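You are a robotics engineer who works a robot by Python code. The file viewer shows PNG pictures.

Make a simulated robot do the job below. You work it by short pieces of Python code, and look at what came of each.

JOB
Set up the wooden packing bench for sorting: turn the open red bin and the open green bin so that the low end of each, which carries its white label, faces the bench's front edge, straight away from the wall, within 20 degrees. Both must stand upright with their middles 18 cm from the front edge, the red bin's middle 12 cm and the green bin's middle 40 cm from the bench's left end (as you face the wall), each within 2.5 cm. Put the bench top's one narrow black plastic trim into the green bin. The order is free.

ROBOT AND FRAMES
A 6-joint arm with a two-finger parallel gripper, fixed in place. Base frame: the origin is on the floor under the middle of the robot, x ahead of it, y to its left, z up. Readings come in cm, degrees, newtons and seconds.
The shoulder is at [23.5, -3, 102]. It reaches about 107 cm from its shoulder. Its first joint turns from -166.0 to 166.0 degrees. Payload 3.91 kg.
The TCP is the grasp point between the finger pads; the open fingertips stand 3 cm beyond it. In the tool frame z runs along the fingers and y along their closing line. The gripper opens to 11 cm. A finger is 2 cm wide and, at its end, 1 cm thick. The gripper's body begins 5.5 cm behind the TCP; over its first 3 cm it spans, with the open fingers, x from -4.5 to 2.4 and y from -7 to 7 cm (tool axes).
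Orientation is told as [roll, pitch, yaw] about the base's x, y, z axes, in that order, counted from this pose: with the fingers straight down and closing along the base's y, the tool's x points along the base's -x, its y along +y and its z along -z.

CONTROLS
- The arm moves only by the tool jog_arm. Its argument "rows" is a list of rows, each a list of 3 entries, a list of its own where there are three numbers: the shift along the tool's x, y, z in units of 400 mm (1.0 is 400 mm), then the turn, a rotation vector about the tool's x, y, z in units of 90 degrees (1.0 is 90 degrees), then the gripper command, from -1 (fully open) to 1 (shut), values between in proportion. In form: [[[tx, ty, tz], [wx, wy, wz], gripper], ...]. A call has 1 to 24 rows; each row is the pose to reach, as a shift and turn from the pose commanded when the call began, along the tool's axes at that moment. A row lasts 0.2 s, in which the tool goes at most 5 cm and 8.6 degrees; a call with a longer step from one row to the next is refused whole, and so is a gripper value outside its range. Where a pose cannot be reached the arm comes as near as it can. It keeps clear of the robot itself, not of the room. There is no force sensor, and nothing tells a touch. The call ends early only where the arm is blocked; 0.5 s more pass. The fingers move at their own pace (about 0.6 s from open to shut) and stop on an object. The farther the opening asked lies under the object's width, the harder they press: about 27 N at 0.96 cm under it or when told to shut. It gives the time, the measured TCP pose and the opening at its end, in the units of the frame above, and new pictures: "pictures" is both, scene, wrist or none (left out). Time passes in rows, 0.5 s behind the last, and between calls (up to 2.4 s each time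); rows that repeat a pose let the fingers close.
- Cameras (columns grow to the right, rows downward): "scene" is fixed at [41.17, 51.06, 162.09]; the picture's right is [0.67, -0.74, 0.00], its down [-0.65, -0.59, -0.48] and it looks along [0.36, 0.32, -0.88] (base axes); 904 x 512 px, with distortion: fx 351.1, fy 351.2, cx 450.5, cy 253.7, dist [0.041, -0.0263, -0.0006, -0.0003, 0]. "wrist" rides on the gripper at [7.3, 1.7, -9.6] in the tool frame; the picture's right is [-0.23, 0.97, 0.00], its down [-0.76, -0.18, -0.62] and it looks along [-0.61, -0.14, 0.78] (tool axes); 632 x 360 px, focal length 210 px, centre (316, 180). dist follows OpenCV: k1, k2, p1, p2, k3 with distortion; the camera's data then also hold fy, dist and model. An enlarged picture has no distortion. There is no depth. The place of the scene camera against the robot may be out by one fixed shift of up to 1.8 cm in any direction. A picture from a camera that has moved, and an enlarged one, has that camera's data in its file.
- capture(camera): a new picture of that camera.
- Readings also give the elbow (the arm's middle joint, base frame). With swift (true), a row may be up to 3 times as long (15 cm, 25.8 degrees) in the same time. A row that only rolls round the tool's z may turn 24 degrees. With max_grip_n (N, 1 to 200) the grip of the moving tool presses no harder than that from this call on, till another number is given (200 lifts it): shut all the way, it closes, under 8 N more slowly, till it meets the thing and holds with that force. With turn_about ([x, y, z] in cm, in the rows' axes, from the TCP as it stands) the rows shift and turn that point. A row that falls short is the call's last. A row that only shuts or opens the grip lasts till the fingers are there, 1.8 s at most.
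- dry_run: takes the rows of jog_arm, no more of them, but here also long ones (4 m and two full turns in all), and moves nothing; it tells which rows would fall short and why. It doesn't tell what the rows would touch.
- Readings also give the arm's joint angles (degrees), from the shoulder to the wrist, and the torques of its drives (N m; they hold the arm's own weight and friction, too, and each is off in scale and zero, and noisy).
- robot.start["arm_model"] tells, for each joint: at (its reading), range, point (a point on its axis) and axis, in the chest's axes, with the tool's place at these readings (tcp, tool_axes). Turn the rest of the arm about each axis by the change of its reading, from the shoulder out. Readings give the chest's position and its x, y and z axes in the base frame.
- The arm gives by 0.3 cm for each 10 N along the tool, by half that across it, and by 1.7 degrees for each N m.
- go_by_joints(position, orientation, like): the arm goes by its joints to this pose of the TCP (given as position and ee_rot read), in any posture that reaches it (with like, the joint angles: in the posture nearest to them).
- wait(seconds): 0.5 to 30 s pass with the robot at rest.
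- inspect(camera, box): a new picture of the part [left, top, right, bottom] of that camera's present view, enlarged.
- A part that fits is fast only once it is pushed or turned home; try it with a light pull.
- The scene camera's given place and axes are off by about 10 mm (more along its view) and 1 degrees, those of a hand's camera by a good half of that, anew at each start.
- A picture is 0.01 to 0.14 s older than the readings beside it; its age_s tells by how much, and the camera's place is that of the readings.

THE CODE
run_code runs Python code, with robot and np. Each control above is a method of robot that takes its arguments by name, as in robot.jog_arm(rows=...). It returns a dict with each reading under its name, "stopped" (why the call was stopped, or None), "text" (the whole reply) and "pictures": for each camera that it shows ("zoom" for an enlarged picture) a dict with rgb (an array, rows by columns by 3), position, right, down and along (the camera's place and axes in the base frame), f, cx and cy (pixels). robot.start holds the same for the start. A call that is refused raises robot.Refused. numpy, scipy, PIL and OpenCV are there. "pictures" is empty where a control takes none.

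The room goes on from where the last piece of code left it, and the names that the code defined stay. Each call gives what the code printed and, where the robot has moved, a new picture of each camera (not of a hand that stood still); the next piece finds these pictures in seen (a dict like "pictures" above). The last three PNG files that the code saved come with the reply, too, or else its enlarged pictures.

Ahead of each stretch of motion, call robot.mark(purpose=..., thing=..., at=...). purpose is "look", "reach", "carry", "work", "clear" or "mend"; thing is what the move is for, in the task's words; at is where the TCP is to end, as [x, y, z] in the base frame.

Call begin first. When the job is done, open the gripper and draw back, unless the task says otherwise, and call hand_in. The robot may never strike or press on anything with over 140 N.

Request:
begin()

```text
The code runs in /workdir/runs/start0.
time_s: 0.0
position: [34.16, 54.14, 116.88]
ee_rot: [0.0, 0.0, 0.0]
grip_width: 10.98
joint angles: [-79.4, 15.0, 0.0, 87.3, 0.0, 77.6, 79.4]
joint torques: [0.77, -20.73, -3.04, -12.81, -0.1, -0.26, -0.23]
elbow: [26.24, 11.87, 142.74]
chest position: [23.61, -0.02, 102.03]
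chest axes: [[1.0, -0.0002, -0.0001], [0.0002, 1.0, -0.0001], [0.0001, 0.0001, 1.0]]
at 0 s; pictures: scene, wrist
```

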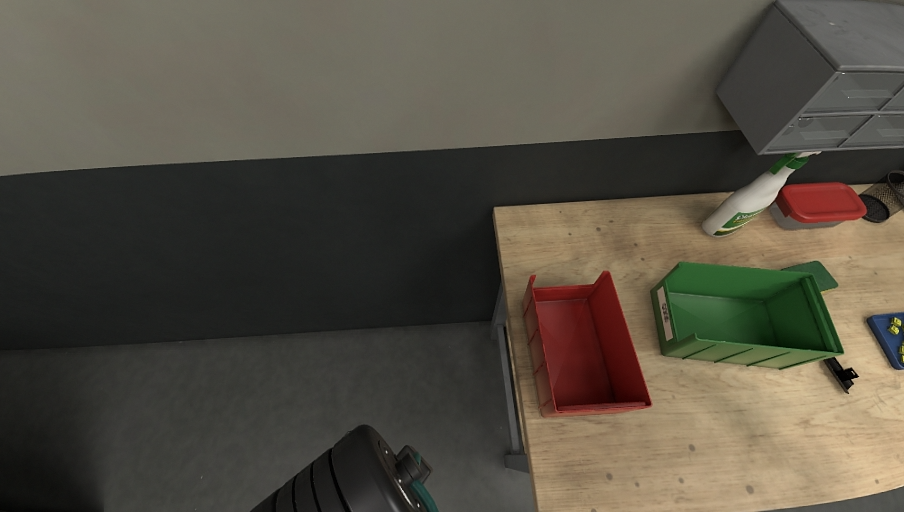

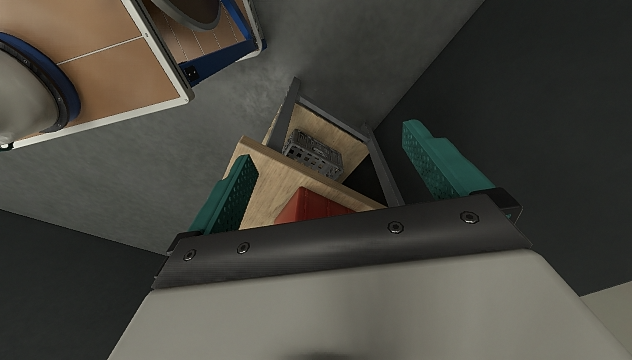

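```python
import json
s=robot.start
for k,v in s.items():
    if k!='pictures': print(k, v)
for c,p in s['pictures'].items():
    print(c,{k:(v if k!='rgb' else v.shape) for k,v in p.items()})
r=robot.inspect(camera='scene',box=[480,180,904,512])
print(r['text'])
```

```text
stopped None
text time_s: 0.0
position: [34.16, 54.14, 116.88]
ee_rot: [0.0, 0.0, 0.0]
grip_width: 10.98
joint angles: [-79.4, 15.0, 0.0, 87.3, 0.0, 77.6, 79.4]
joint torques: [0.77, -20.73, -3.04, -12.81, -0.1, -0.26, -0.23]
elbow: [26.24, 11.87, 142.74]
chest position: [23.61, -0.02, 102.03]
chest axes: [[1.0, -0.0002, -0.0001], [0.0002, 1.0, -0.0001], [0.0001, 0.0001, 1.0]]
time_s 0.0
position [34.16, 54.14, 116.88]
ee_rot [0.0, 0.0, 0.0]
grip_width 10.98
joint angles [-79.4, 15.0, 0.0, 87.3, 0.0, 77.6, 79.4]
joint torques [0.77, -20.73, -3.04, -12.81, -0.1, -0.26, -0.23]
elbow [26.24, 11.87, 142.74]
chest position [23.61, -0.02, 102.03]
chest axes [[1.0, -0.0002, -0.0001], [0.0002, 1.0, -0.0001], [0.0001, 0.0001, 1.0]]
arm_model {'at': [-79.4, 15.04, 0.0, 87.3, 0.01, 77.64, 79.41], 'range': [[-164.0, 164.0], [-84.0, 118.0], [0.0, 0.0], [2.0, 147.0], [-164.0, 164.0], [-115.0, 115.0], [-172.0, 172.0]], 'point': [[-0.01, -3.01, -14.99], [-0.01, -3.01, 0.01], [0.61, 0.28, 12.47], [2.78, 11.89, 40.46], [5.41, 25.97, 41.57], [10.66, 54.05, 35.32], [10.66, 54.05, 28.32]], 'axis': [[0.0001, 0.0001, -1.0], [-0.983, 0.1839, -0.0001], [0.0, 0.0, 0.0], [-0.983, 0.1839, -0.0001], [0.1796, 0.9603, -0.2136], [-0.9829, 0.1839, 0.0001], [-0.0001, 0.0004, -1.0]], 'slides': [False, False, False, False, False, False, False], 'tcp': [10.66, 54.05, 14.82], 'tool_axes': [[-1.0, 0.0002, 0.0001], [0.0002, 1.0, 0.0004], [-0.0001, 0.0004, -1.0]]}
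scene {'position': array([ 41.17,  51.06, 162.09]), 'right': array([ 0.6703, -0.7421,  0.    ]), 'down': array([-0.6516, -0.5886, -0.4786]), 'along': array([ 0.3552,  0.3208, -0.878 ]), 'f': 351.1, 'cx': 450.5, 'cy': 253.7, 'fy': 351.2, 'dist': array([ 0.041 , -0.0263, -0.0006, -0.0003,  0.    ]), 'model': 'radial', 'age_s': 0.061, 'rgb': (512, 904, 3)}
wrist {'position': array([ 26.87,  55.54, 126.45]), 'right': array([ 0.229 ,  0.9735, -0.0012]), 'down': array([ 0.7615, -0.1783,  0.6231]), 'along': array([ 0.6064, -0.1436, -0.7821]), 'f': 210.3, 'cx': 316.0, 'cy': 180.0, 'age_s': 0.047, 'rgb': (360, 632, 3)}
1.46 times; it has an f, cx and cy of its own
at 0 s; pictures: 002_zoom.png
```

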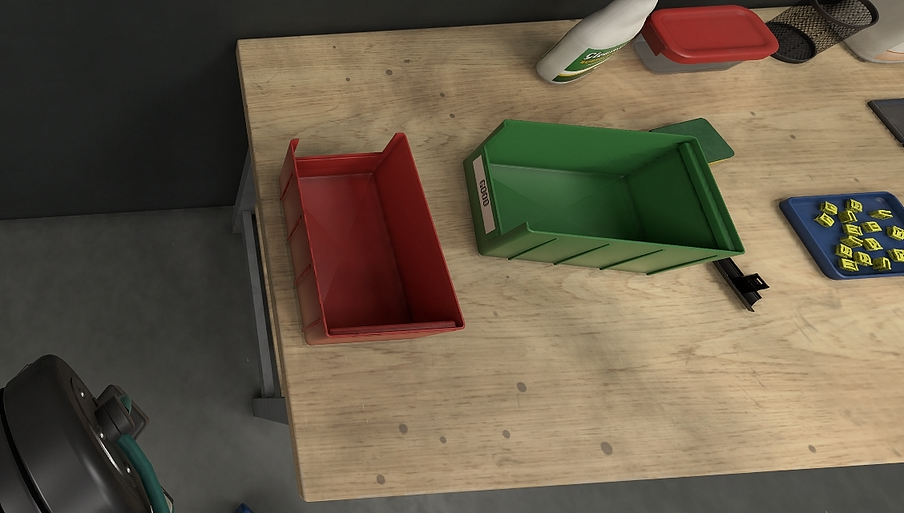

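```python
from PIL import Image
def meta(p): return {k:(v if k!='rgb' else v.shape) for k,v in p.items()}
Z={}
Z['all']=r['pictures']['zoom']; print(meta(Z['all']))
for name,box in [('red',[500,250,680,430]),('green',[640,240,860,400]),('right',[760,150,904,512])]:
    r=robot.inspect(camera='scene',box=box)
    Z[name]=r['pictures']['zoom']; print(meta(Z[name]), r['text'])
```

```text
{'position': array([ 41.17,  51.06, 162.09]), 'right': array([ 0.6703, -0.7421,  0.    ]), 'down': array([-0.6516, -0.5886, -0.4786]), 'along': array([ 0.3552,  0.3208, -0.878 ]), 'f': 512.1, 'cx': 174.5, 'cy': 107.8, 'age_s': 0.061, 'rgb': (513, 904, 3)}
{'position': array([ 41.17,  51.06, 162.09]), 'right': array([ 0.6703, -0.7421,  0.    ]), 'down': array([-0.6516, -0.5886, -0.4786]), 'along': array([ 0.3552,  0.3208, -0.878 ]), 'f': 1008.4, 'cx': 55.6, 'cy': 10.6, 'age_s': 0.061, 'rgb': (513, 904, 3)} 2.87 times; it has an f, cx and cy of its own
{'position': array([ 41.17,  51.06, 162.09]), 'right': array([ 0.6703, -0.7421,  0.    ]), 'down': array([-0.6516, -0.5886, -0.4786]), 'along': array([ 0.3552,  0.3208, -0.878 ]), 'f': 1124.6, 'cx': -504.4, 'cy': 43.1, 'age_s': 0.061, 'rgb': (513, 904, 3)} 3.20 times; it has an f, cx and cy of its own
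{'position': array([ 41.17,  51.06, 162.09]), 'right': array([ 0.6703, -0.7421,  0.    ]), 'down': array([-0.6516, -0.5886, -0.4786]), 'along': array([ 0.3552,  0.3208, -0.878 ]), 'f': 471.1, 'cx': 232.9, 'cy': 140.1, 'age_s': 0.061, 'rgb': (513, 904, 3)} 1.34 times; it has an f, cx and cy of its own
at 0 s; pictures: 003_zoom.png, 004_zoom.png, 005_zoom.png
```

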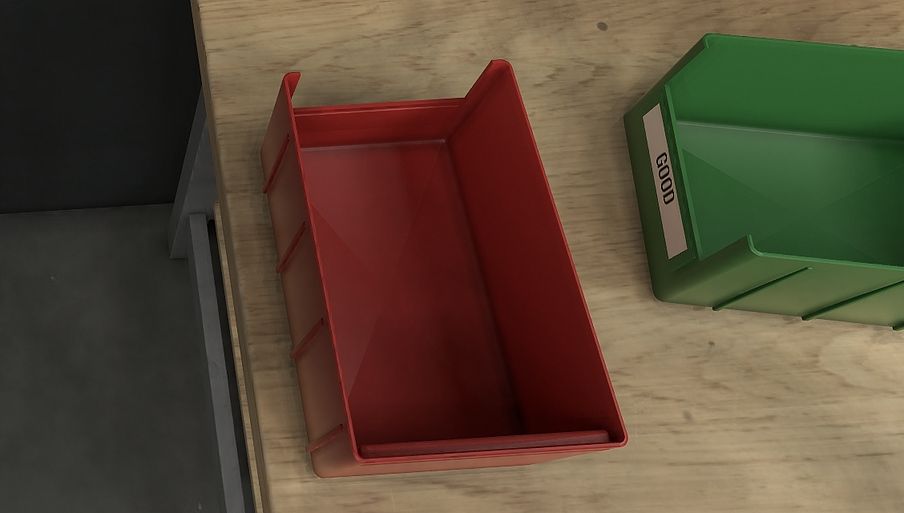

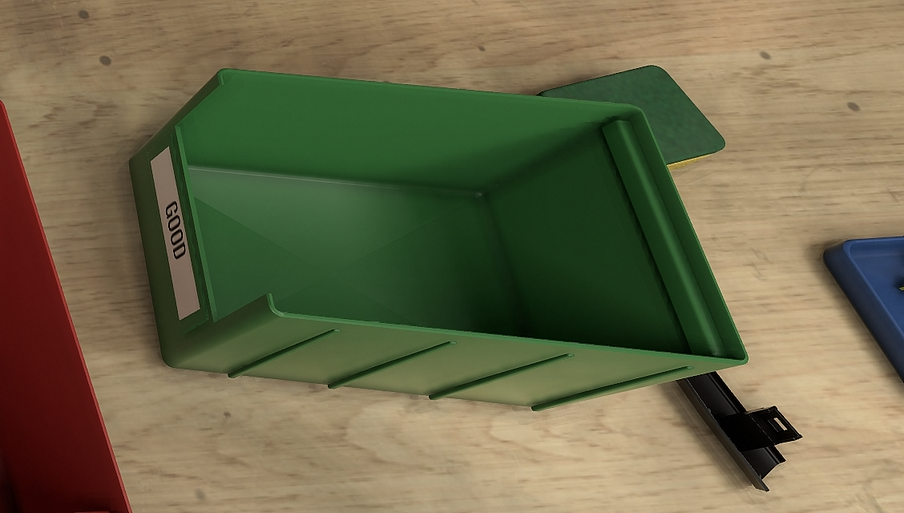

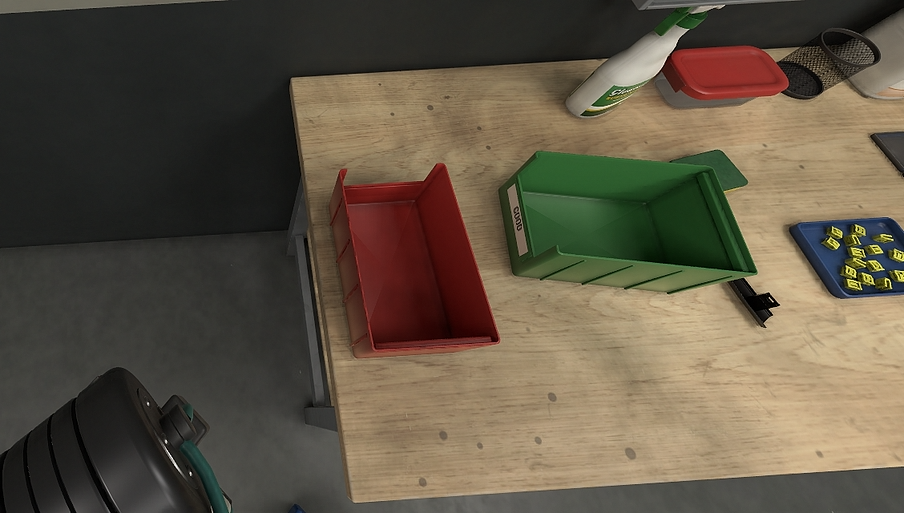

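```python
r=robot.inspect(camera='wrist',box=[200,100,410,230]); Z['w0']=r['pictures']['zoom']; print(meta(Z['w0']))
r=robot.inspect(camera='scene',box=[480,440,640,512]); Z['fl']=r['pictures']['zoom']; print(meta(Z['fl']))
r=robot.inspect(camera='scene',box=[460,180,600,260]); Z['bl']=r['pictures']['zoom']; print(meta(Z['bl']))
```

```text
{'position': array([ 26.87,  55.54, 126.45]), 'right': array([ 0.229 ,  0.9735, -0.0012]), 'down': array([ 0.7615, -0.1783,  0.6231]), 'along': array([ 0.6064, -0.1436, -0.7821]), 'f': 582.4, 'cx': 346.5, 'cy': 221.5, 'age_s': 0.047, 'rgb': (360, 632, 3)}
{'position': array([ 41.17,  51.06, 162.09]), 'right': array([ 0.6703, -0.7421,  0.    ]), 'down': array([-0.6516, -0.5886, -0.4786]), 'along': array([ 0.3552,  0.3208, -0.878 ]), 'f': 2010.9, 'cx': -167.2, 'cy': -1000.1, 'age_s': 0.061, 'rgb': (513, 904, 3)}
{'position': array([ 41.17,  51.06, 162.09]), 'right': array([ 0.6703, -0.7421,  0.    ]), 'down': array([-0.6516, -0.5886, -0.4786]), 'along': array([ 0.3552,  0.3208, -0.878 ]), 'f': 2256.6, 'cx': -56.2, 'cy': 472.3, 'age_s': 0.061, 'rgb': (513, 904, 3)}
at 0 s; pictures: 006_zoom.png, 007_zoom.png, 008_zoom.png
```

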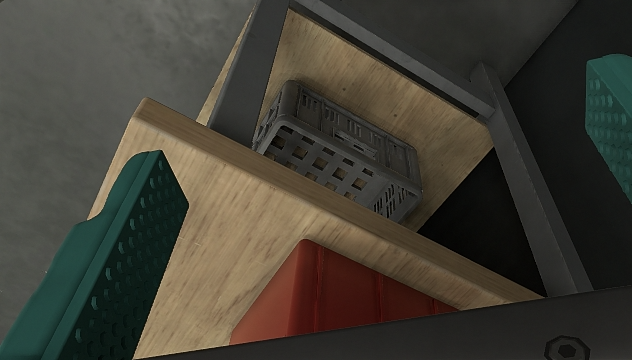

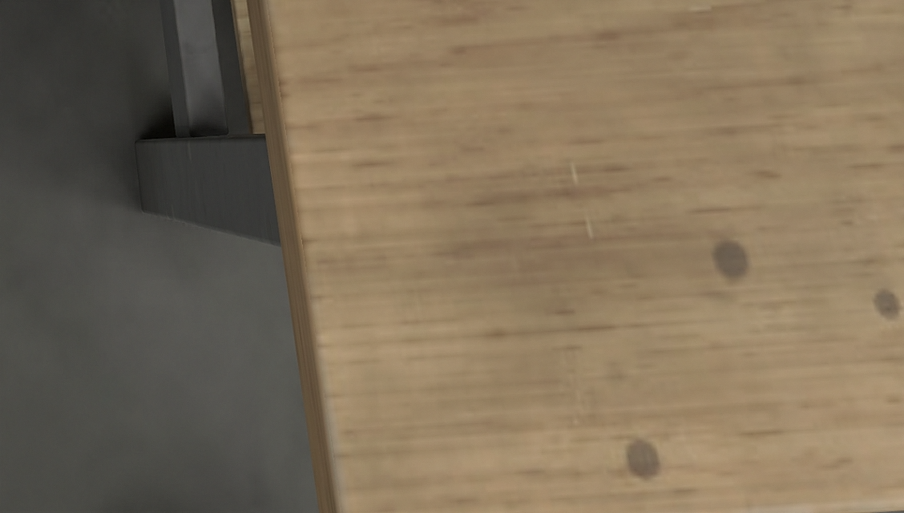

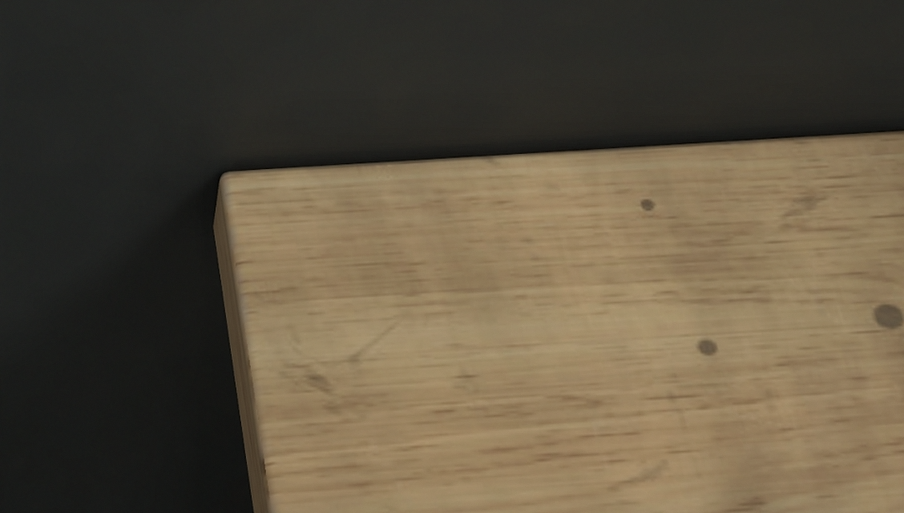

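```python
import cv2
np.set_printoptions(precision=2,suppress=True)
def ray(p,u,v):
    if 'dist' in p and p.get('dist') is not None:
        K=np.array([[p['f'],0,p['cx']],[0,p.get('fy',p['f']),p['cy']],[0,0,1]])
        x,y=cv2.undistortPoints(np.array([[[u,v]]],float),K,np.array(p['dist']))[0,0]
    else:
        x,y=(u-p['cx'])/p['f'],(v-p['cy'])/p['f']
    d=np.array(p['right'])*x+np.array(p['down'])*y+np.array(p['along'])
    return np.array(p['position'],float),d/np.linalg.norm(d)
def onz(p,u,v,z):
    o,d=ray(p,u,v); return o+d*(z-o[2])/d[2]
def tri(*obs):
    A=np.zeros((3,3));b=np.zeros(3);R=[]
    for p,u,v in obs:
        o,d=ray(p,u,v);M=np.eye(3)-np.outer(d,d);A+=M;b+=M@o;R.append((o,M))
    X=np.linalg.solve(A,b)
    return X,[round(float(np.linalg.norm(M@(X-o))),2) for o,M in R]
def proj(p,X):
    X=np.array(X,float)-p['position']; z=X@p['along']
    x,y=X@p['right']/z,X@p['down']/z
    if p.get('dist') is not None:
        k1,k2,p1,p2,k3=p['dist'];r2=x*x+y*y;s=1+k1*r2+k2*r2*r2
        x,y=x*s+2*p1*x*y+p2*(r2+2*x*x),y*s+p1*(r2+2*y*y)+2*p2*x*y
    return np.array([p['cx']+p['f']*x,p['cy']+p.get('fy',p['f'])*y])
print('corner',tri((Z['all'],305,500),(Z['w0'],134,114)))
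print('red foot',tri((Z['red'],316,477),(Z['w0'],302,239)))
for z in (75,80,85,90):
    print(z,'FL',onz(Z['all'],305,500,z),'BL',onz(Z['bl'],225,175,z),'FR',onz(Z['all'],903,462,z),'BR',onz(Z['all'],780,8,z))
```

```text
corner (array([43.66, 32.77, 85.41]), [1.57, 1.57])
red foot (array([56.66, 43.03, 88.88]), [1.54, 1.54])
75 FL [43.06 28.73 75.  ] BL [97.23 83.75 75.  ] FR [102.98 -31.2   75.  ] BR [182.64   2.01  75.  ]
80 FL [42.95 30.01 80.  ] BL [94.01 81.87 80.  ] FR [ 99.43 -26.48  80.  ] BR [174.52   4.83  80.  ]
85 FL [42.84 31.29 85.  ] BL [90.79 79.99 85.  ] FR [ 95.88 -21.76  85.  ] BR [166.4    7.64  85.  ]
90 FL [42.73 32.58 90.  ] BL [87.57 78.12 90.  ] FR [ 92.33 -17.03  90.  ] BR [158.28  10.46  90.  ]
at 0 s; pictures: none, as the robot has not moved
```

```python
zb=86
FL=onz(Z['all'],305,500,zb);BL=onz(Z['bl'],225,175,zb);FR=onz(Z['all'],903,462,zb)
U=(FR-FL)/np.linalg.norm(FR-FL);V=(BL-FL)/np.linalg.norm(BL-FL)
print(FL,U,V,np.degrees(np.arctan2(U[1],U[0])),np.degrees(np.arctan2(V[1],V[0])),np.linalg.norm(BL-FL))
def uv(X): return np.array([(X-FL)@U,(X-FL)@V,X[2]-zb])
for h in (11,12,13):
  print('h',h)
  for n,pp in [('rRL',(357,460)),('rRR',(626,444)),('rFR',(510,62)),('rFL',(286,74))]:
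    print(n,uv(onz(Z['red'],*pp,zb+h)))
  for n,pp in [('gRn',(748,362)),('gRf',(641,106)),('gFf',(222,69)),('gFn',(274,314))]:
    print(n,uv(onz(Z['green'],*pp,zb+h)))
print('feet',uv(onz(Z['red'],314,477,zb)),uv(onz(Z['red'],261,160,zb)),uv(onz(Z['green'],165,366,zb)),uv(onz(Z['green'],129,165,zb)),uv(onz(Z['green'],533,410,zb)))
print('trim',uv(onz(Z['green'],765,490,zb)),uv(onz(Z['green'],680,382,zb)))
for name,box in [('trim',[800,340,880,400]),('far',[820,150,904,300]),('cab',[700,0,904,240])]:
    r=robot.inspect(camera='scene',box=box); Z[name]=r['pictures']['zoom']
```

```text
[42.82 31.55 86.  ] [ 0.71 -0.71  0.  ] [0.7  0.71 0.  ] -45.00522321066046 45.443775522560365 67.45809248761996
h 11
rRL [ 3.11 16.9  11.  ]
rRR [19.28 16.83 11.  ]
rFR [19.09 42.08 11.  ]
rFL [ 2.93 42.08 11.  ]
gRn [57.2  23.28 11.  ]
gRf [59.78 39.3  11.  ]
gFf [33.97 43.48 11.  ]
gFn [31.23 27.56 11.  ]
h 12
rRL [ 2.83 16.84 12.  ]
rRR [18.75 16.76 12.  ]
rFR [18.56 41.63 12.  ]
rFL [ 2.66 41.63 12.  ]
gRn [56.09 23.12 12.  ]
gRf [58.63 38.9  12.  ]
gFf [33.22 43.01 12.  ]
gFn [30.52 27.34 12.  ]
h 13
rRL [ 2.55 16.77 13.  ]
rRR [18.23 16.7  13.  ]
rFR [18.04 41.18 13.  ]
rFL [ 2.38 41.18 13.  ]
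gRn [54.98 22.96 13.  ]
gRf [57.49 38.49 13.  ]
gFf [32.47 42.54 13.  ]
gFn [29.81 27.11 13.  ]
feet [ 3.01 16.72  0.  ] [ 2.77 39.69  0.  ] [30.45 27.08  0.  ] [32.66 41.37  0.  ] [53.54 22.89  0.  ]
trim [65.81 17.26  0.  ] [64.14 24.06  0.  ]
at 0 s; pictures: 009_zoom.png, 010_zoom.png, 011_zoom.png
```

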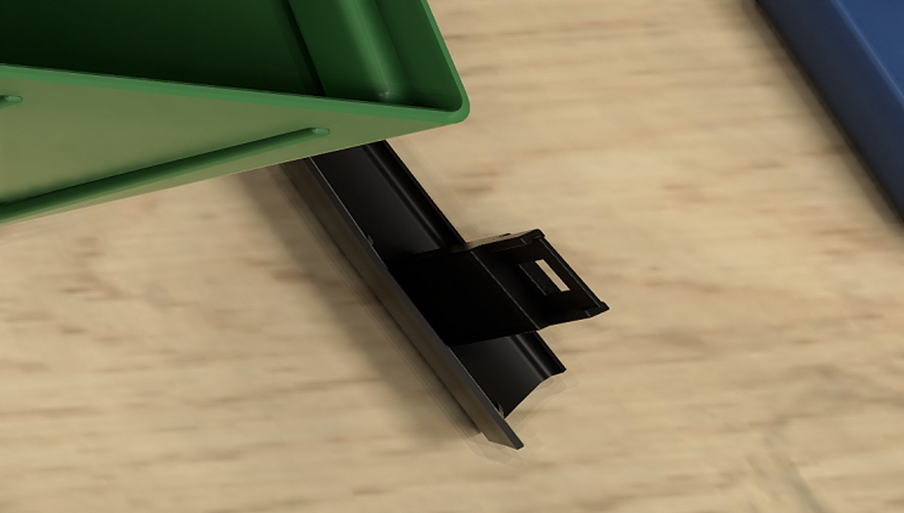

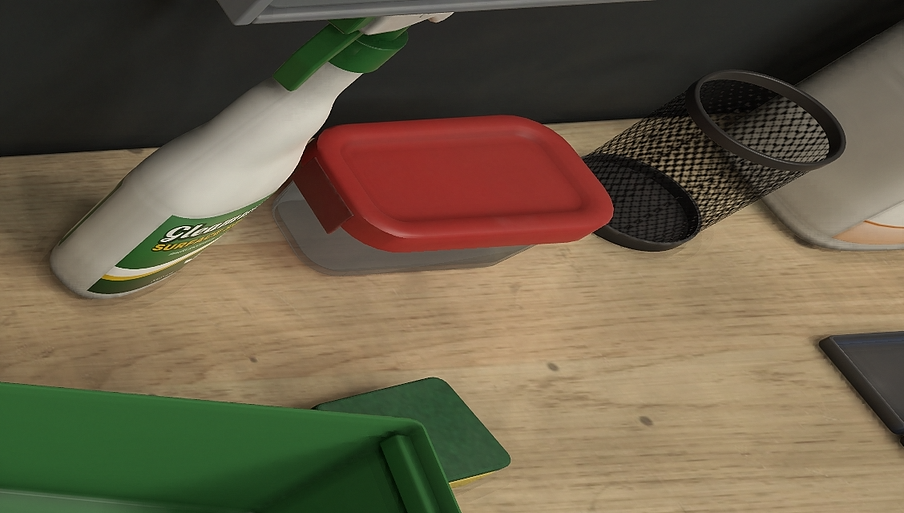

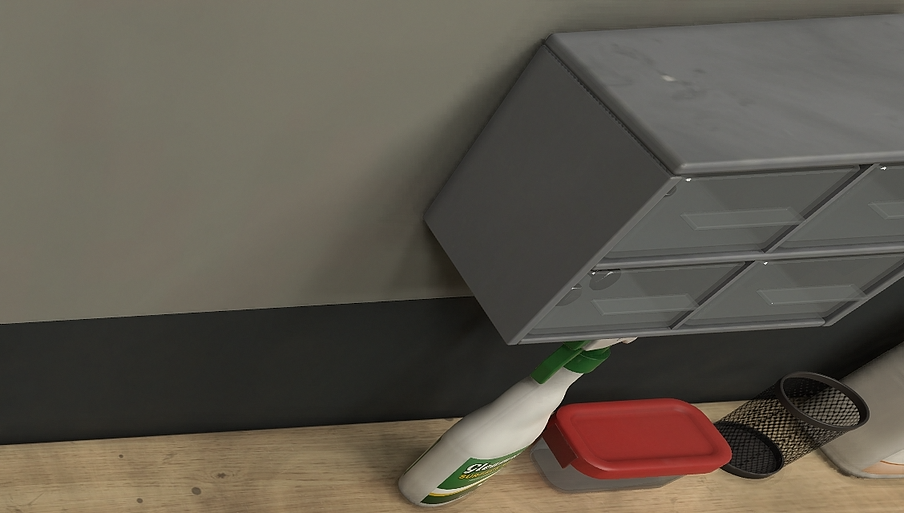

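```python
from scipy.spatial.transform import Rotation as Rot
R0=np.diag([-1.,1,-1])
def RY(yaw,pitch=0,roll=0): return Rot.from_euler('xyz',[roll,pitch,yaw],degrees=True).as_matrix()@R0
CMD={'p':np.array(s['position'],float),'yaw':0.,'w':11.}
LOG=[]
def g_of(w): return float(np.clip(1-w/5.5,-1,1))
def mkrows(poses):
    p0=CMD['p'];Ra=RY(CMD['yaw']);rows=[]
    for p,yaw,w in poses:
        t=Ra.T@(np.array(p)-p0)/40
        rows.append([[float(x) for x in t],[0.,0.,float(-(yaw-CMD['yaw'])/90)],g_of(w)])
    return rows
def steps(poses):
    P=np.array([CMD['p']]+[p for p,_,_ in poses]);Y=np.array([CMD['yaw']]+[y for _,y,_ in poses])
    return len(poses),np.linalg.norm(np.diff(P,axis=0),axis=1).max(),np.abs(np.diff(Y)).max()
def ease(n,a=0.25):
    t=np.arange(1,n+1)/n;v=1/(1-a)
    return np.where(t<a,v*t*t/(2*a),np.where(t>1-a,1-v*(1-t)**2/(2*a),v*(t-a/2)))
def run(poses,pictures='both',**kw):
    r=robot.jog_arm(rows=mkrows(poses),pictures=pictures,**kw)
    p,yaw,w=poses[-1];CMD.update(p=np.array(p,float),yaw=float(yaw),w=w)
    print(r['text']);print('cmd',CMD);LOG.append(r);return r
def line(p1,yaw1,w1,n,p0=None,yaw0=None,w0=None,a=0.25):
    p0=CMD['p'] if p0 is None else np.array(p0,float);yaw0=CMD['yaw'] if yaw0 is None else yaw0;w0=CMD['w'] if w0 is None else w0
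    return [(p0+(np.array(p1)-p0)*e,yaw0+(yaw1-yaw0)*e,w0+(w1-w0)*e) for e in ease(n,a)]
def B(u,v,z): 
    X=FL+u*U+v*V;X[2]=z;return X
hover=B(2.8,29.3,111)
ps=line(hover,45,6,10);print(hover,steps(ps))
print(robot.dry_run(rows=mkrows(ps))['text'])
test=ps+[(B(2.8,29.3,96),45,6),(B(2.8,29.3,100),45,6),(B(11,31,100),-45,6),(B(20,18,100),-134,6),(B(20,18,96),-134,6)]
print(robot.dry_run(rows=mkrows(test))['text'])
```

```text
[ 65.36  50.45 111.  ] (10, np.float64(4.261249384348504), np.float64(6.000000000000002))
every row is in reach
every row is in reach
at 0 s; pictures: scene, wrist
```

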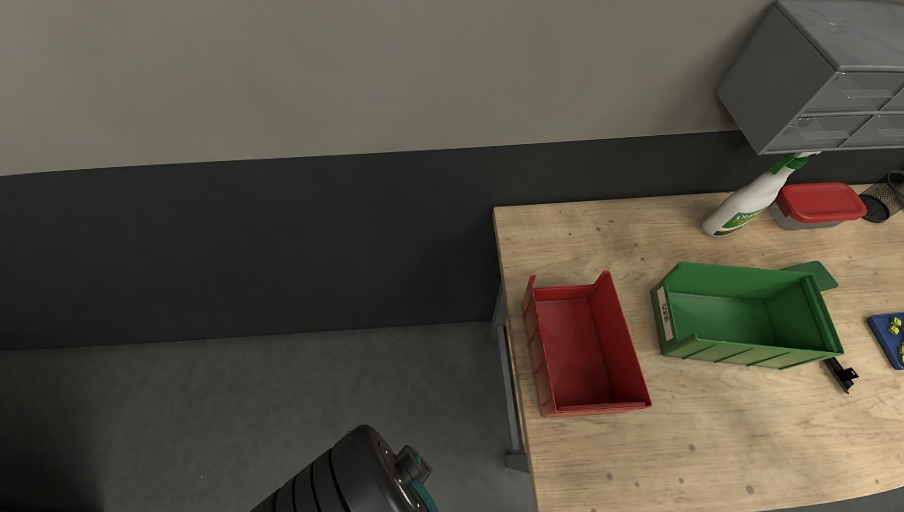

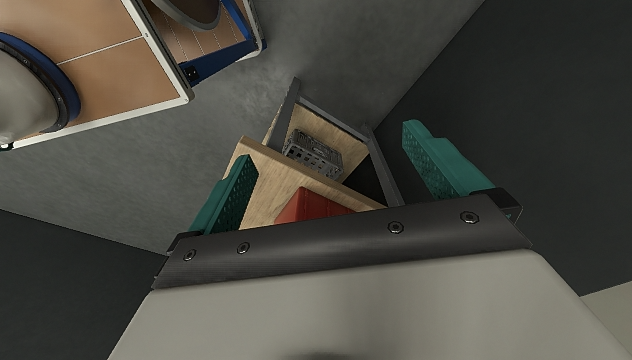

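```python
S0=s['pictures']['scene'];W0=s['pictures']['wrist']
for name,cam,box in [('w0c','wrist',[225,125,330,185]),('w0r','wrist',[265,170,370,230]),('redrear','scene',[520,360,670,430]),('redfront','scene',[510,255,640,325]),('front','scene',[520,430,780,512]),('back','scene',[485,190,720,280])]:
    Z[name]=robot.inspect(camera=cam,box=box)['pictures']['zoom']
robot.mark(purpose='reach',thing='red bin',at=[float(x) for x in B(2.8,29.3,96)])
r1=run(ps)
```

```text
time_s: 2.8
position: [65.67, 50.44, 110.81]
ee_rot: [-0.2, 0.0, 44.9]
grip_width: 6.4
joint angles: [-51.7, 30.2, 0.0, 72.9, -0.2, 76.9, 6.9]
joint torques: [0.37, -27.25, -3.08, -12.82, -0.2, -0.14, -0.18]
elbow: [39.19, 16.71, 137.12]
joints allow a turn about the tool's z of: [160.0, -180.0]
chest position: [23.61, -0.02, 102.03]
chest axes: [[1.0, -0.0001, -0.0001], [0.0001, 1.0, -0.0001], [0.0001, 0.0001, 1.0]]
cmd {'p': array([ 65.36,  50.45, 111.  ]), 'yaw': 45.0, 'w': np.float64(6.0)}
at 3 s; pictures: scene, wrist, 018_zoom.png, 019_zoom.png, 020_zoom.png
```

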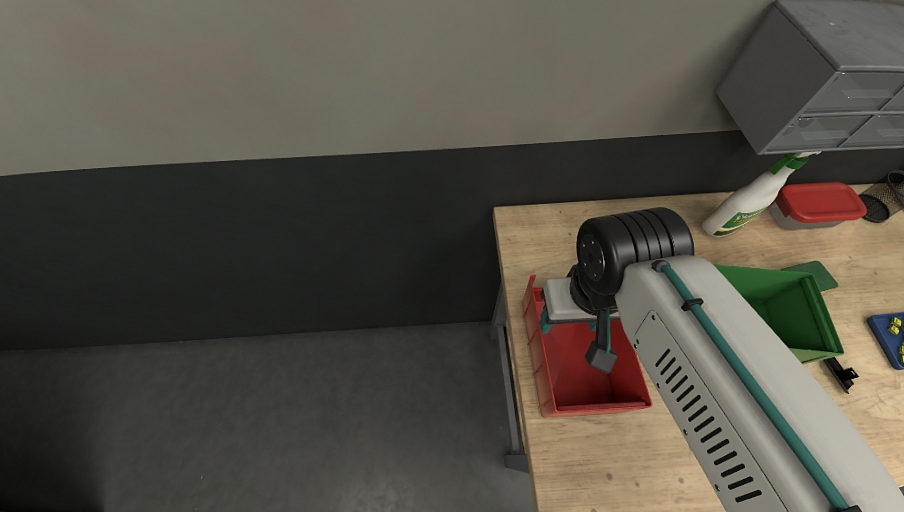

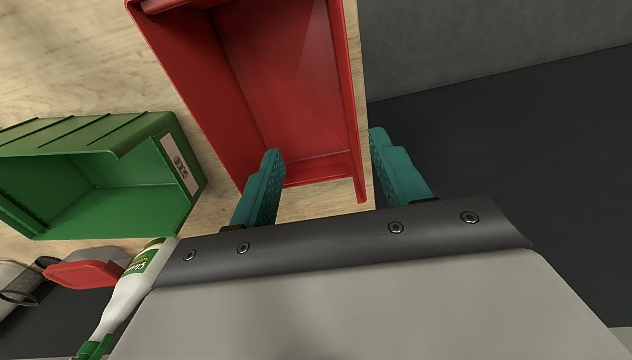

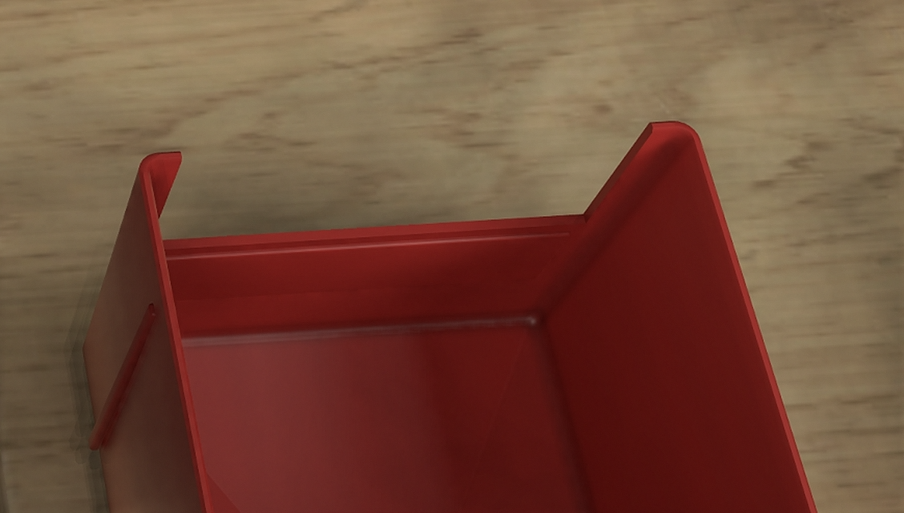

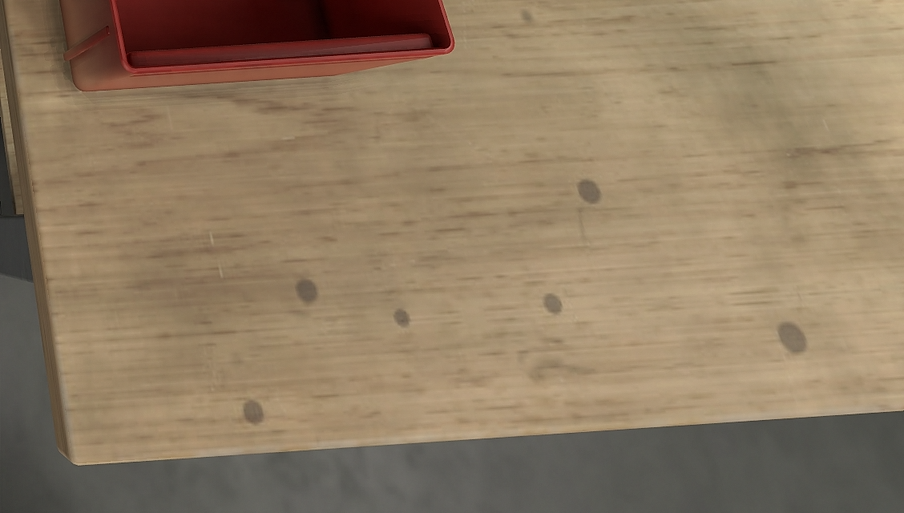

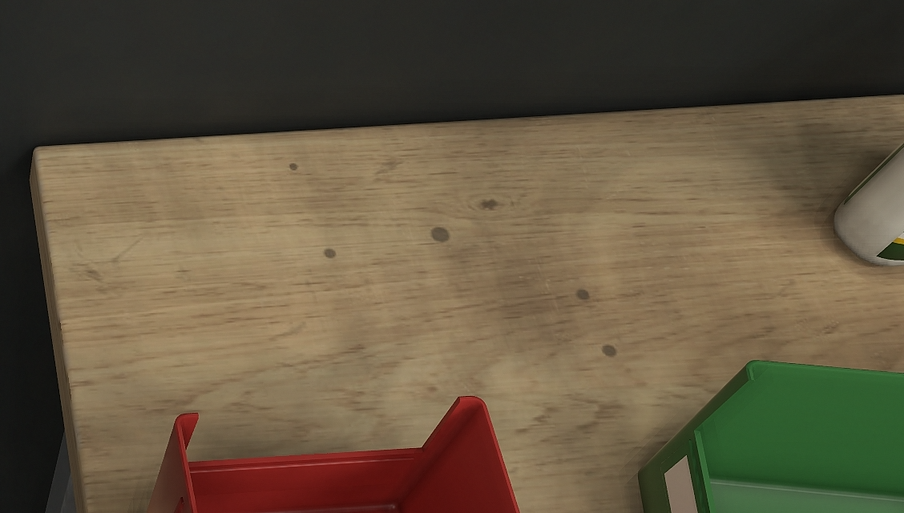

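```python
W1=robot.capture(camera='wrist')['pictures']['wrist'];print(meta(W1))
for name,cam,box in [('w1a','wrist',[110,0,390,160]),('w1b','wrist',[0,100,250,250]),('w1c','wrist',[220,110,420,225])]:
    Z[name]=robot.inspect(camera=cam,box=box)['pictures']['zoom'];print(meta(Z[name]))
```

```text
{'position': array([ 59.24,  46.28, 120.32]), 'right': array([-0.53,  0.85, -0.  ]), 'down': array([0.66, 0.41, 0.62]), 'along': array([ 0.53,  0.33, -0.78]), 'f': 210.3, 'cx': 316.0, 'cy': 180.0, 'age_s': 0.023, 'rgb': (360, 632, 3)}
{'position': array([ 59.24,  46.28, 120.32]), 'right': array([-0.53,  0.85, -0.  ]), 'down': array([0.66, 0.41, 0.62]), 'along': array([ 0.53,  0.33, -0.78]), 'f': 473.2, 'cx': 464.5, 'cy': 405.0, 'age_s': 0.023, 'rgb': (360, 632, 3)}
{'position': array([ 59.24,  46.28, 120.32]), 'right': array([-0.53,  0.85, -0.  ]), 'down': array([0.66, 0.41, 0.62]), 'along': array([ 0.53,  0.33, -0.78]), 'f': 504.7, 'cx': 758.4, 'cy': 192.0, 'age_s': 0.023, 'rgb': (360, 632, 3)}
{'position': array([ 59.24,  46.28, 120.32]), 'right': array([-0.53,  0.85, -0.  ]), 'down': array([0.66, 0.41, 0.62]), 'along': array([ 0.53,  0.33, -0.78]), 'f': 658.3, 'cx': 303.5, 'cy': 219.1, 'age_s': 0.023, 'rgb': (360, 632, 3)}
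at 3 s; pictures: 024_zoom.png, 025_zoom.png, 026_zoom.png
```

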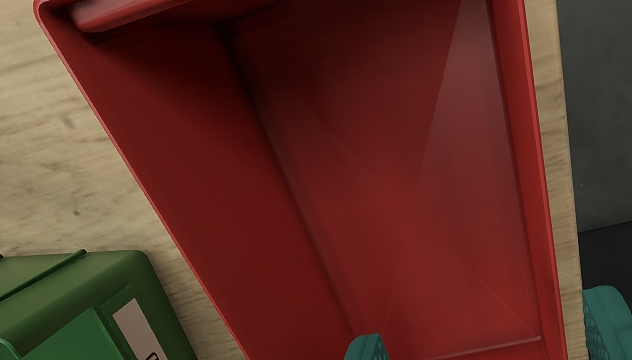

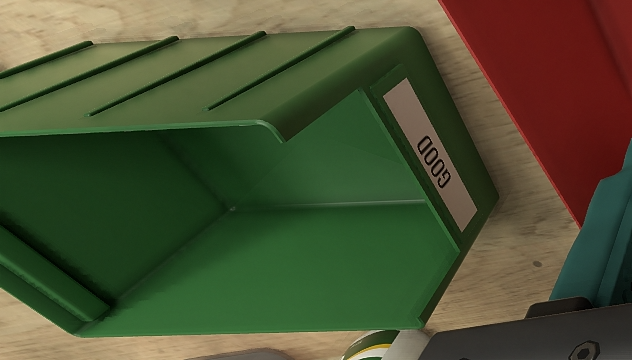

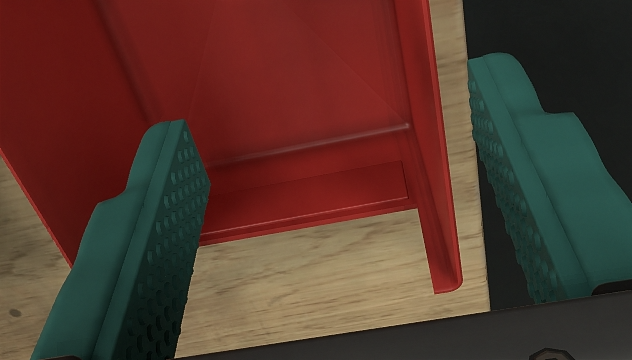

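```python
Z['hand1']=robot.inspect(camera='scene',box=[510,270,660,380])['pictures']['zoom'];print(meta(Z['hand1']))
Image.fromarray(Z['w0c']['rgb']).save('a_w0c.png');Image.fromarray(Z['redrear']['rgb']).save('a_redrear.png');Image.fromarray(Z['hand1']['rgb']).save('a_hand1.png')
```

```text
{'position': array([ 41.17,  51.06, 162.09]), 'right': array([ 0.67, -0.74,  0.  ]), 'down': array([-0.65, -0.59, -0.48]), 'along': array([ 0.36,  0.32, -0.88]), 'f': 1645.8, 'cx': -172.8, 'cy': -76.2, 'age_s': 0.07, 'rgb': (513, 904, 3)}
at 3 s; pictures: a_w0c.png, a_redrear.png, a_hand1.png
```

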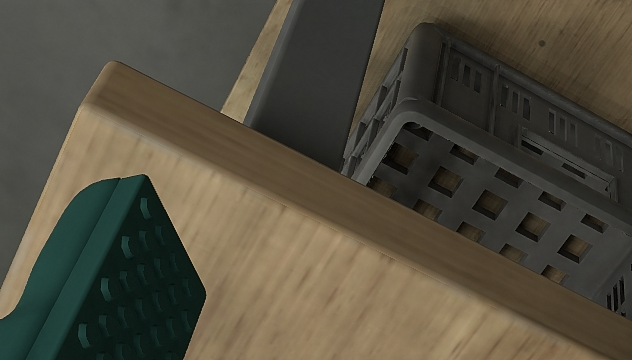

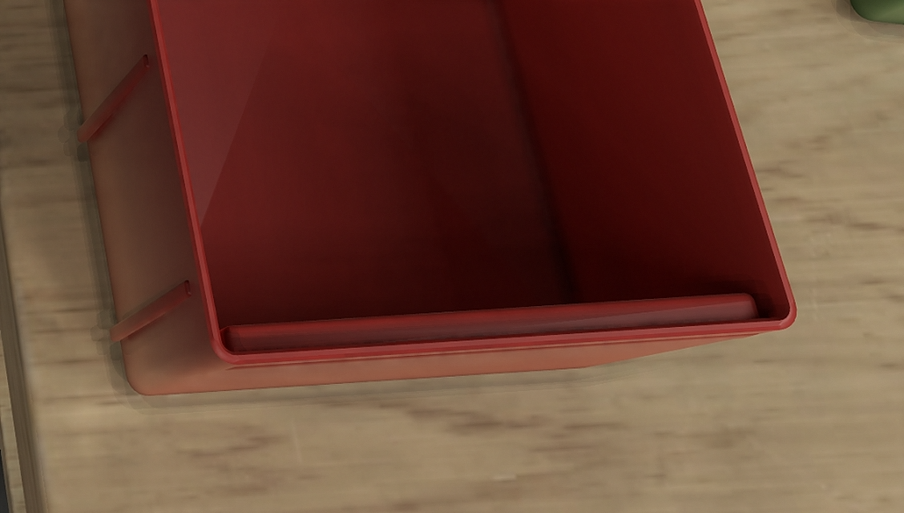

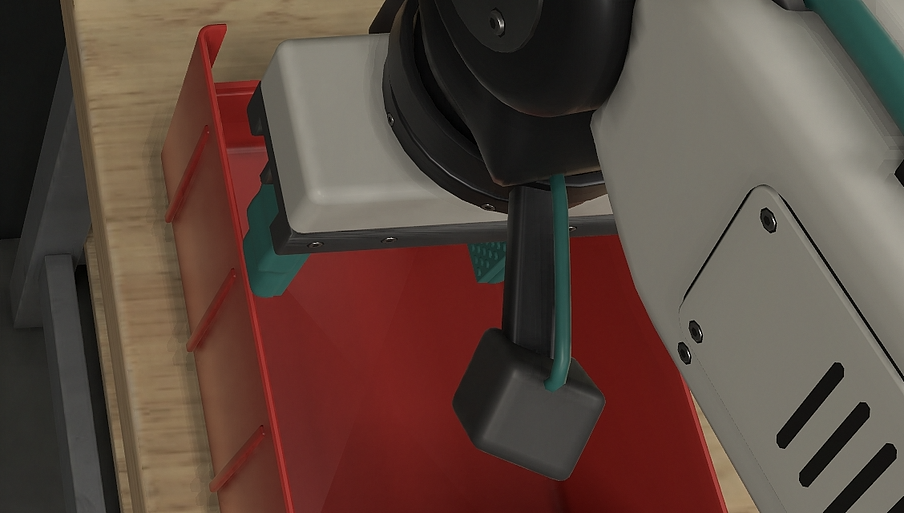

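```python
from scipy.optimize import least_squares
def toolpose(r): return np.array(r['position'],float),Rot.from_euler('xyz',r['ee_rot'],degrees=True).as_matrix()@R0
CAMT=None
def axes(p): return np.array([p['right'],p['down'],p['along']],float).T
def corr(p,x):
    q=dict(p);A=axes(p)
    c=x[:6] if np.allclose(p['position'],S0['position'],atol=0.01) else x[6:12]
    A2=A@Rot.from_rotvec(np.radians(c[3:6])).as_matrix()
    q['position']=np.array(p['position'])+A@c[:3];q['right'],q['down'],q['along']=A2.T
    return q
G,Wb,Wa,Wc=Z['green'],Z['w1b'],Z['w1a'],Z['w1c']
PTS={ # name:(on bench?, obs)
'lab1':(0,[(G,150,160),(Wb,476,210)]),'lab2':(0,[(G,169,147),(Wb,461,231)]),'lab3':(0,[(G,199,309),(Wb,383,96)]),'lab4':(0,[(G,180,320),(Wb,406,78)]),
'gtip':(0,[(G,269,294),(Wb,283,141)]),
'rib1':(0,[(G,229,376),(Wb,354,28)]),'rib2':(0,[(G,329,386),(Wb,265,33)]),'rib3':(0,[(G,430,398),(Wb,177,38)]),'rib4':(0,[(G,532,409),(Wb,92,43)]),
'ribt1':(0,[(G,337,331),(Wb,208,109)]),'ribt2':(0,[(G,452,343),(Wb,88,115)]),
'gin':(0,[(G,481,194),(Wb,232,210)]),'gRf':(0,[(G,639,107),(Wb,76,335)]),
'rRR':(0,[(Z['redrear'],793,324),(Wa,35,6)]),'rtip':(0,[(Z['redfront'],181,152),(Wc,435,293)]),
'knot':(1,[(Z['back'],609,351),(Wb,537,264),(Wc,15,313)]),
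'm1':(1,[(Z['red'],687,417),(Wa,69,124)]),'m2':(1,[(Z['red'],712,344),(Wa,76,213)]),
'FL':(1,[(Z['front'],76,462),(Z['w0c'],82,106)]),
'rfoot':(0,[(Z['red'],316,476),(Z['w0'],302,239)]),
}
p1,Rt1=toolpose(r1);p0,Rt0=toolpose(s)
KN=[(p1+Rt1@[0.9,3.2,3],Z['hand1'],283,295,0.15),(p1+Rt1@[0.9,-3.2,3],Z['hand1'],479,283,0.15),
    (p1+Rt1@[0.9,-3.2,3],Wc,184,120,0.15),(p1+Rt1@[-0.9,-3.2,3],Wc,211,187,0.15),(p1+Rt1@[0.9,3.2,3],Wc,468,60,0.15),
    (p0+Rt0@[0.9,-5.5,3],Z['w0c'],146,175,0.15),(p0+Rt0@[-0.9,-5.5,3],Z['w0c'],206,296,0.15)]
def solve():
    names=list(PTS)
    X0=np.array([tri(*PTS[n][1])[0] for n in names])
    def res(x):
        out=list(x[:3]/1.3)+list(x[3:6]/0.8)+list(x[6:9]/0.45)+list(x[9:12]/0.5)
        for i,n in enumerate(names):
            X=x[13+3*i:16+3*i]
            if PTS[n][0]: out.append((X[2]-x[12])/0.1)
            for p,u,v in PTS[n][1]:
                sg=max(1.5,p['f']*0.002 if np.allclose(p['position'],S0['position'],atol=.01) else p['f']*0.004)
                out+=list((proj(corr(p,x),X)-[u,v])/sg)
        for X,p,u,v,sg in KN:
            out+=list((proj(corr(p,x),X)-[u,v])/p['f']*np.linalg.norm(X-p['position'])/sg)
        return np.array(out)
    sol=least_squares(res,np.r_[np.zeros(12),86,X0.ravel()],loss='soft_l1')
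    C=np.linalg.inv(sol.jac.T@sol.jac)
    print('cams',sol.x[:12],'zb',sol.x[12],'+-',np.sqrt(C[12,12]),'cost',sol.cost,'max',np.abs(sol.fun).max())
    return sol,{n:sol.x[13+3*i:16+3*i] for i,n in enumerate(names)}
sol,P3=solve();XC=sol.x[:12]
for n in P3: print(n,P3[n],[ (proj(corr(p,XC),P3[n])-[u,v]).round(1).tolist() for p,u,v in PTS[n][1]])
for X,p,u,v,sg in KN: print(proj(p,X)-[u,v],proj(corr(p,XC),X)-[u,v])
```

```text
cams [ 0.27 -0.16  1.05  0.89 -1.49  0.69 -0.42  0.3  -0.29  0.45 -0.19 -0.27] zb 88.82336228744556 +- 0.5513730059276917 cost 5.656448924096363 max 1.859673496989226
lab1 [90.92 40.9  92.59] [[0.5, 0.4], [0.6, 0.3]]
lab2 [90.89 40.82 94.89] [[-0.2, -0.1], [-0.2, -0.1]]
lab3 [82.28 34.81 95.  ] [[-0.0, -0.1], [-0.0, -0.0]]
lab4 [82.47 34.73 92.44] [[-0.1, -0.2], [-0.1, -0.2]]
gtip [ 81.56  34.02 101.39] [[0.1, 0.4], [0.1, 0.2]]
rib1 [82.92 30.23 89.5 ] [[0.0, -0.2], [-0.0, -0.2]]
rib2 [86.28 25.48 89.57] [[-0.0, 0.4], [0.0, 0.3]]
rib3 [89.55 20.77 89.66] [[-0.0, 0.0], [0.0, 0.0]]
rib4 [92.95 16.02 89.61] [[-0.0, 0.1], [0.0, 0.1]]
ribt1 [ 82.94  30.12 100.02] [[-0.0, -0.3], [-0.1, -0.2]]
ribt2 [ 86.12  25.47 100.22] [[0.0, 0.3], [0.0, 0.2]]
gin [105.48  23.07  89.18] [[-0.2, -0.6], [-0.3, -0.5]]
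gRf [106.12  23.   101.21] [[0.4, 1.0], [0.5, 0.7]]
rRR [ 66.18  34.   101.34] [[-0.3, 0.3], [-0.1, 0.1]]
rtip [ 72.58  60.1  101.9 ] [[-1.3, 1.1], [-0.5, 0.5]]
knot [98.74 46.38 88.83] [[-0.5, -1.0], [-0.2, -0.4], [-0.5, -0.6]]
m1 [75.5  28.25 88.82] [[-0.2, -0.6], [-0.3, -0.3]]
m2 [80.98 29.07 88.82] [[-0.5, 0.1], [-0.4, 0.3]]
FL [42.96 35.   88.83] [[0.2, -0.0], [0.2, -0.6]]
rfoot [55.99 44.34 89.88] [[0.2, 0.3], [0.8, 0.0]]
[-49.54 -36.78] [ 1.56 -1.6 ]
[-57.94 -34.  ] [ 0.43 -0.4 ]
[-24.79  10.19] [-0.43  3.43]
[-24.39   7.43] [-2.45  0.26]
[-15.6    9.07] [3.87 4.2 ]
[-48.78   5.94] [ 0.94 -7.84]
[-44.74   4.8 ] [-0.15 -9.68]
at 3 s; pictures: none, as the robot has not moved
```

```python
zb=sol.x[12]
def C_(p): return corr(p,XC)
def frame():
    global FL,U,V
    FL=onz(C_(Z['front']),73,464,zb);FR=onz(C_(Z['front']),903,410,zb);FR2=onz(C_(Z['all']),903,462,zb);BL=onz(C_(Z['bl']),225,173,zb);BR=onz(C_(Z['back']),903,95,zb)
    print('FL',FL,'BL',BL,'depth',np.linalg.norm(BL-FL))
    ang=lambda d:np.degrees(np.arctan2(d[1],d[0]))
    print('angles',ang(FR-FL),ang(FR2-FL),ang(BL-FL),ang(BR-BL))
    a=np.radians(np.mean([ang(FR2-FL),ang(BL-FL)-90]))
    U=np.array([np.cos(a),np.sin(a),0]);V=np.array([-np.sin(a),np.cos(a),0]);print('bench angle',np.degrees(a))
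frame()
zr=101.45
for n,p,pp in [('rRL','redrear',(221,358)),('rRR','redrear',(796,327)),('rFR','redfront',(692,123)),('rFL','redfront',(141,155)),('gRn','green',(749,363)),('gRf','green',(641,105)),('gFf','green',(220,68)),('gFn','green',(272,316))]:
    X=onz(C_(Z[p]),*pp,zr);print(n,X,uv(X))
print('left wall by wrist',[uv(onz(C_(p),u,v,zr)) for p,u,v in [(Wa,521,0),(Wa,561,359),(Wc,459,270)]])
print('rib tops',[uv(onz(C_(Z['red']),u,v,zr-1.3)) for u,v in [(289,136),(304,223),(322,320),(341,426)]])
print('rib feet',[uv(onz(C_(Z['red']),u,v,zb+.7)) for u,v in [(265,191),(279,270),(294,358),(309,448)]])
print('tcp',uv(np.array(r1['position'])))
print('trim',uv(onz(C_(Z['green']),765,490,zb+1)),uv(onz(C_(Z['green']),680,382,zb+1)))
```

```text
FL [42.79 35.06 88.82] BL [88.27 81.13 88.82] depth 64.72891244609404
angles -44.577333316264074 -44.551561054010605 45.371738414351434 -44.727283096962125
bench angle -44.58991131982958
rRL [ 55.83  44.28 101.45] [ 2.81 15.72 12.63]
rRR [ 66.14  33.94 101.45] [17.41 15.59 12.63]
rFR [ 82.52  50.51 101.45] [17.44 38.9  12.63]
rFL [ 72.1   60.9  101.45] [ 2.73 38.97 12.63]
gRn [ 94.08  14.58 101.45] [50.9  21.42 12.63]
gRf [106.12  23.1  101.45] [53.5  35.94 12.63]
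gFf [ 92.76  41.94 101.45] [30.75 39.98 12.63]
gFn [ 80.51  33.43 101.45] [28.   25.31 12.63]
left wall by wrist [array([ 2.5 , 19.1 , 12.63]), array([ 2.75, 32.54, 12.63]), array([ 2.53, 38.12, 12.63])]
rib tops [array([ 2.63, 35.11, 11.33]), array([ 2.58, 29.33, 11.33]), array([ 2.6 , 23.45, 11.33]), array([ 2.58, 17.62, 11.33])]
rib feet [array([ 2.7 , 35.13,  0.7 ]), array([ 2.77, 29.26,  0.7 ]), array([ 2.8 , 23.25,  0.7 ]), array([ 2.8, 17.6,  0.7])]
tcp [ 5.49 27.01 21.99]
trim [59.77 16.4   1.  ] [58.43 22.63  1.  ]
at 3 s; pictures: none, as the robot has not moved
```

```python
CMD['p']=np.array([65.6,50.4,110.85])
YB=float(np.degrees(np.arctan2(V[1],V[0])));print(YB)
gp=B(2.72,26.4,98.8)
def sm(t): t=np.clip(t,0,1);return t*t*(3-2*t)
def descend(gp,yaw,w,n,frac=0.5):
    p0,y0,w0=CMD['p'].copy(),CMD['yaw'],CMD['w'];out=[]
    for i,e in enumerate(ease(n,0.35)):
        k=sm((i+1)/n/frac);p=p0+(gp-p0)*k;p[2]=p0[2]+(gp[2]-p0[2])*e
        out.append((p,y0+(yaw-y0)*k,w0+(w-w0)*k))
    return out
ps=descend(gp,YB,6,7)+[(gp,YB,0)]
print(steps(ps),[uv(p) for p,_,_ in ps])
robot.mark(purpose='reach',thing='red bin',at=[float(x) for x in gp])
r2=run(ps)
```

```text
45.41008868017042
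(8, np.float64(2.7101775038426164), np.float64(0.16738313476344047)) [array([ 4.93, 26.83, 21.49]), array([ 3.8 , 26.61, 19.86]), array([ 2.87, 26.43, 17.33]), array([ 2.72, 26.4 , 14.68]), array([ 2.72, 26.4 , 12.14]), array([ 2.72, 26.4 , 10.52]), array([ 2.72, 26.4 ,  9.98]), array([ 2.72, 26.4 ,  9.98])]
time_s: 5.9
position: [62.99, 52.04, 98.94]
ee_rot: [-1.1, 0.0, 45.2]
grip_width: 0.31
joint angles: [-54.6, 34.2, 0.0, 82.8, -1.2, 63.2, 9.9]
joint torques: [1.55, -27.08, -3.27, -10.6, 0.13, -0.69, -0.42]
elbow: [39.26, 19.52, 135.41]
joints allow a turn about the tool's z of: [160.0, -180.0]
chest position: [23.6, -0.02, 102.03]
chest axes: [[1.0, 0.0, 0.0], [0.0, 1.0, -0.0001], [0.0, 0.0001, 1.0]]
cmd {'p': array([63.26, 51.95, 98.8 ]), 'yaw': 45.41008868017042, 'w': 0}
at 6 s; pictures: scene, wrist
```

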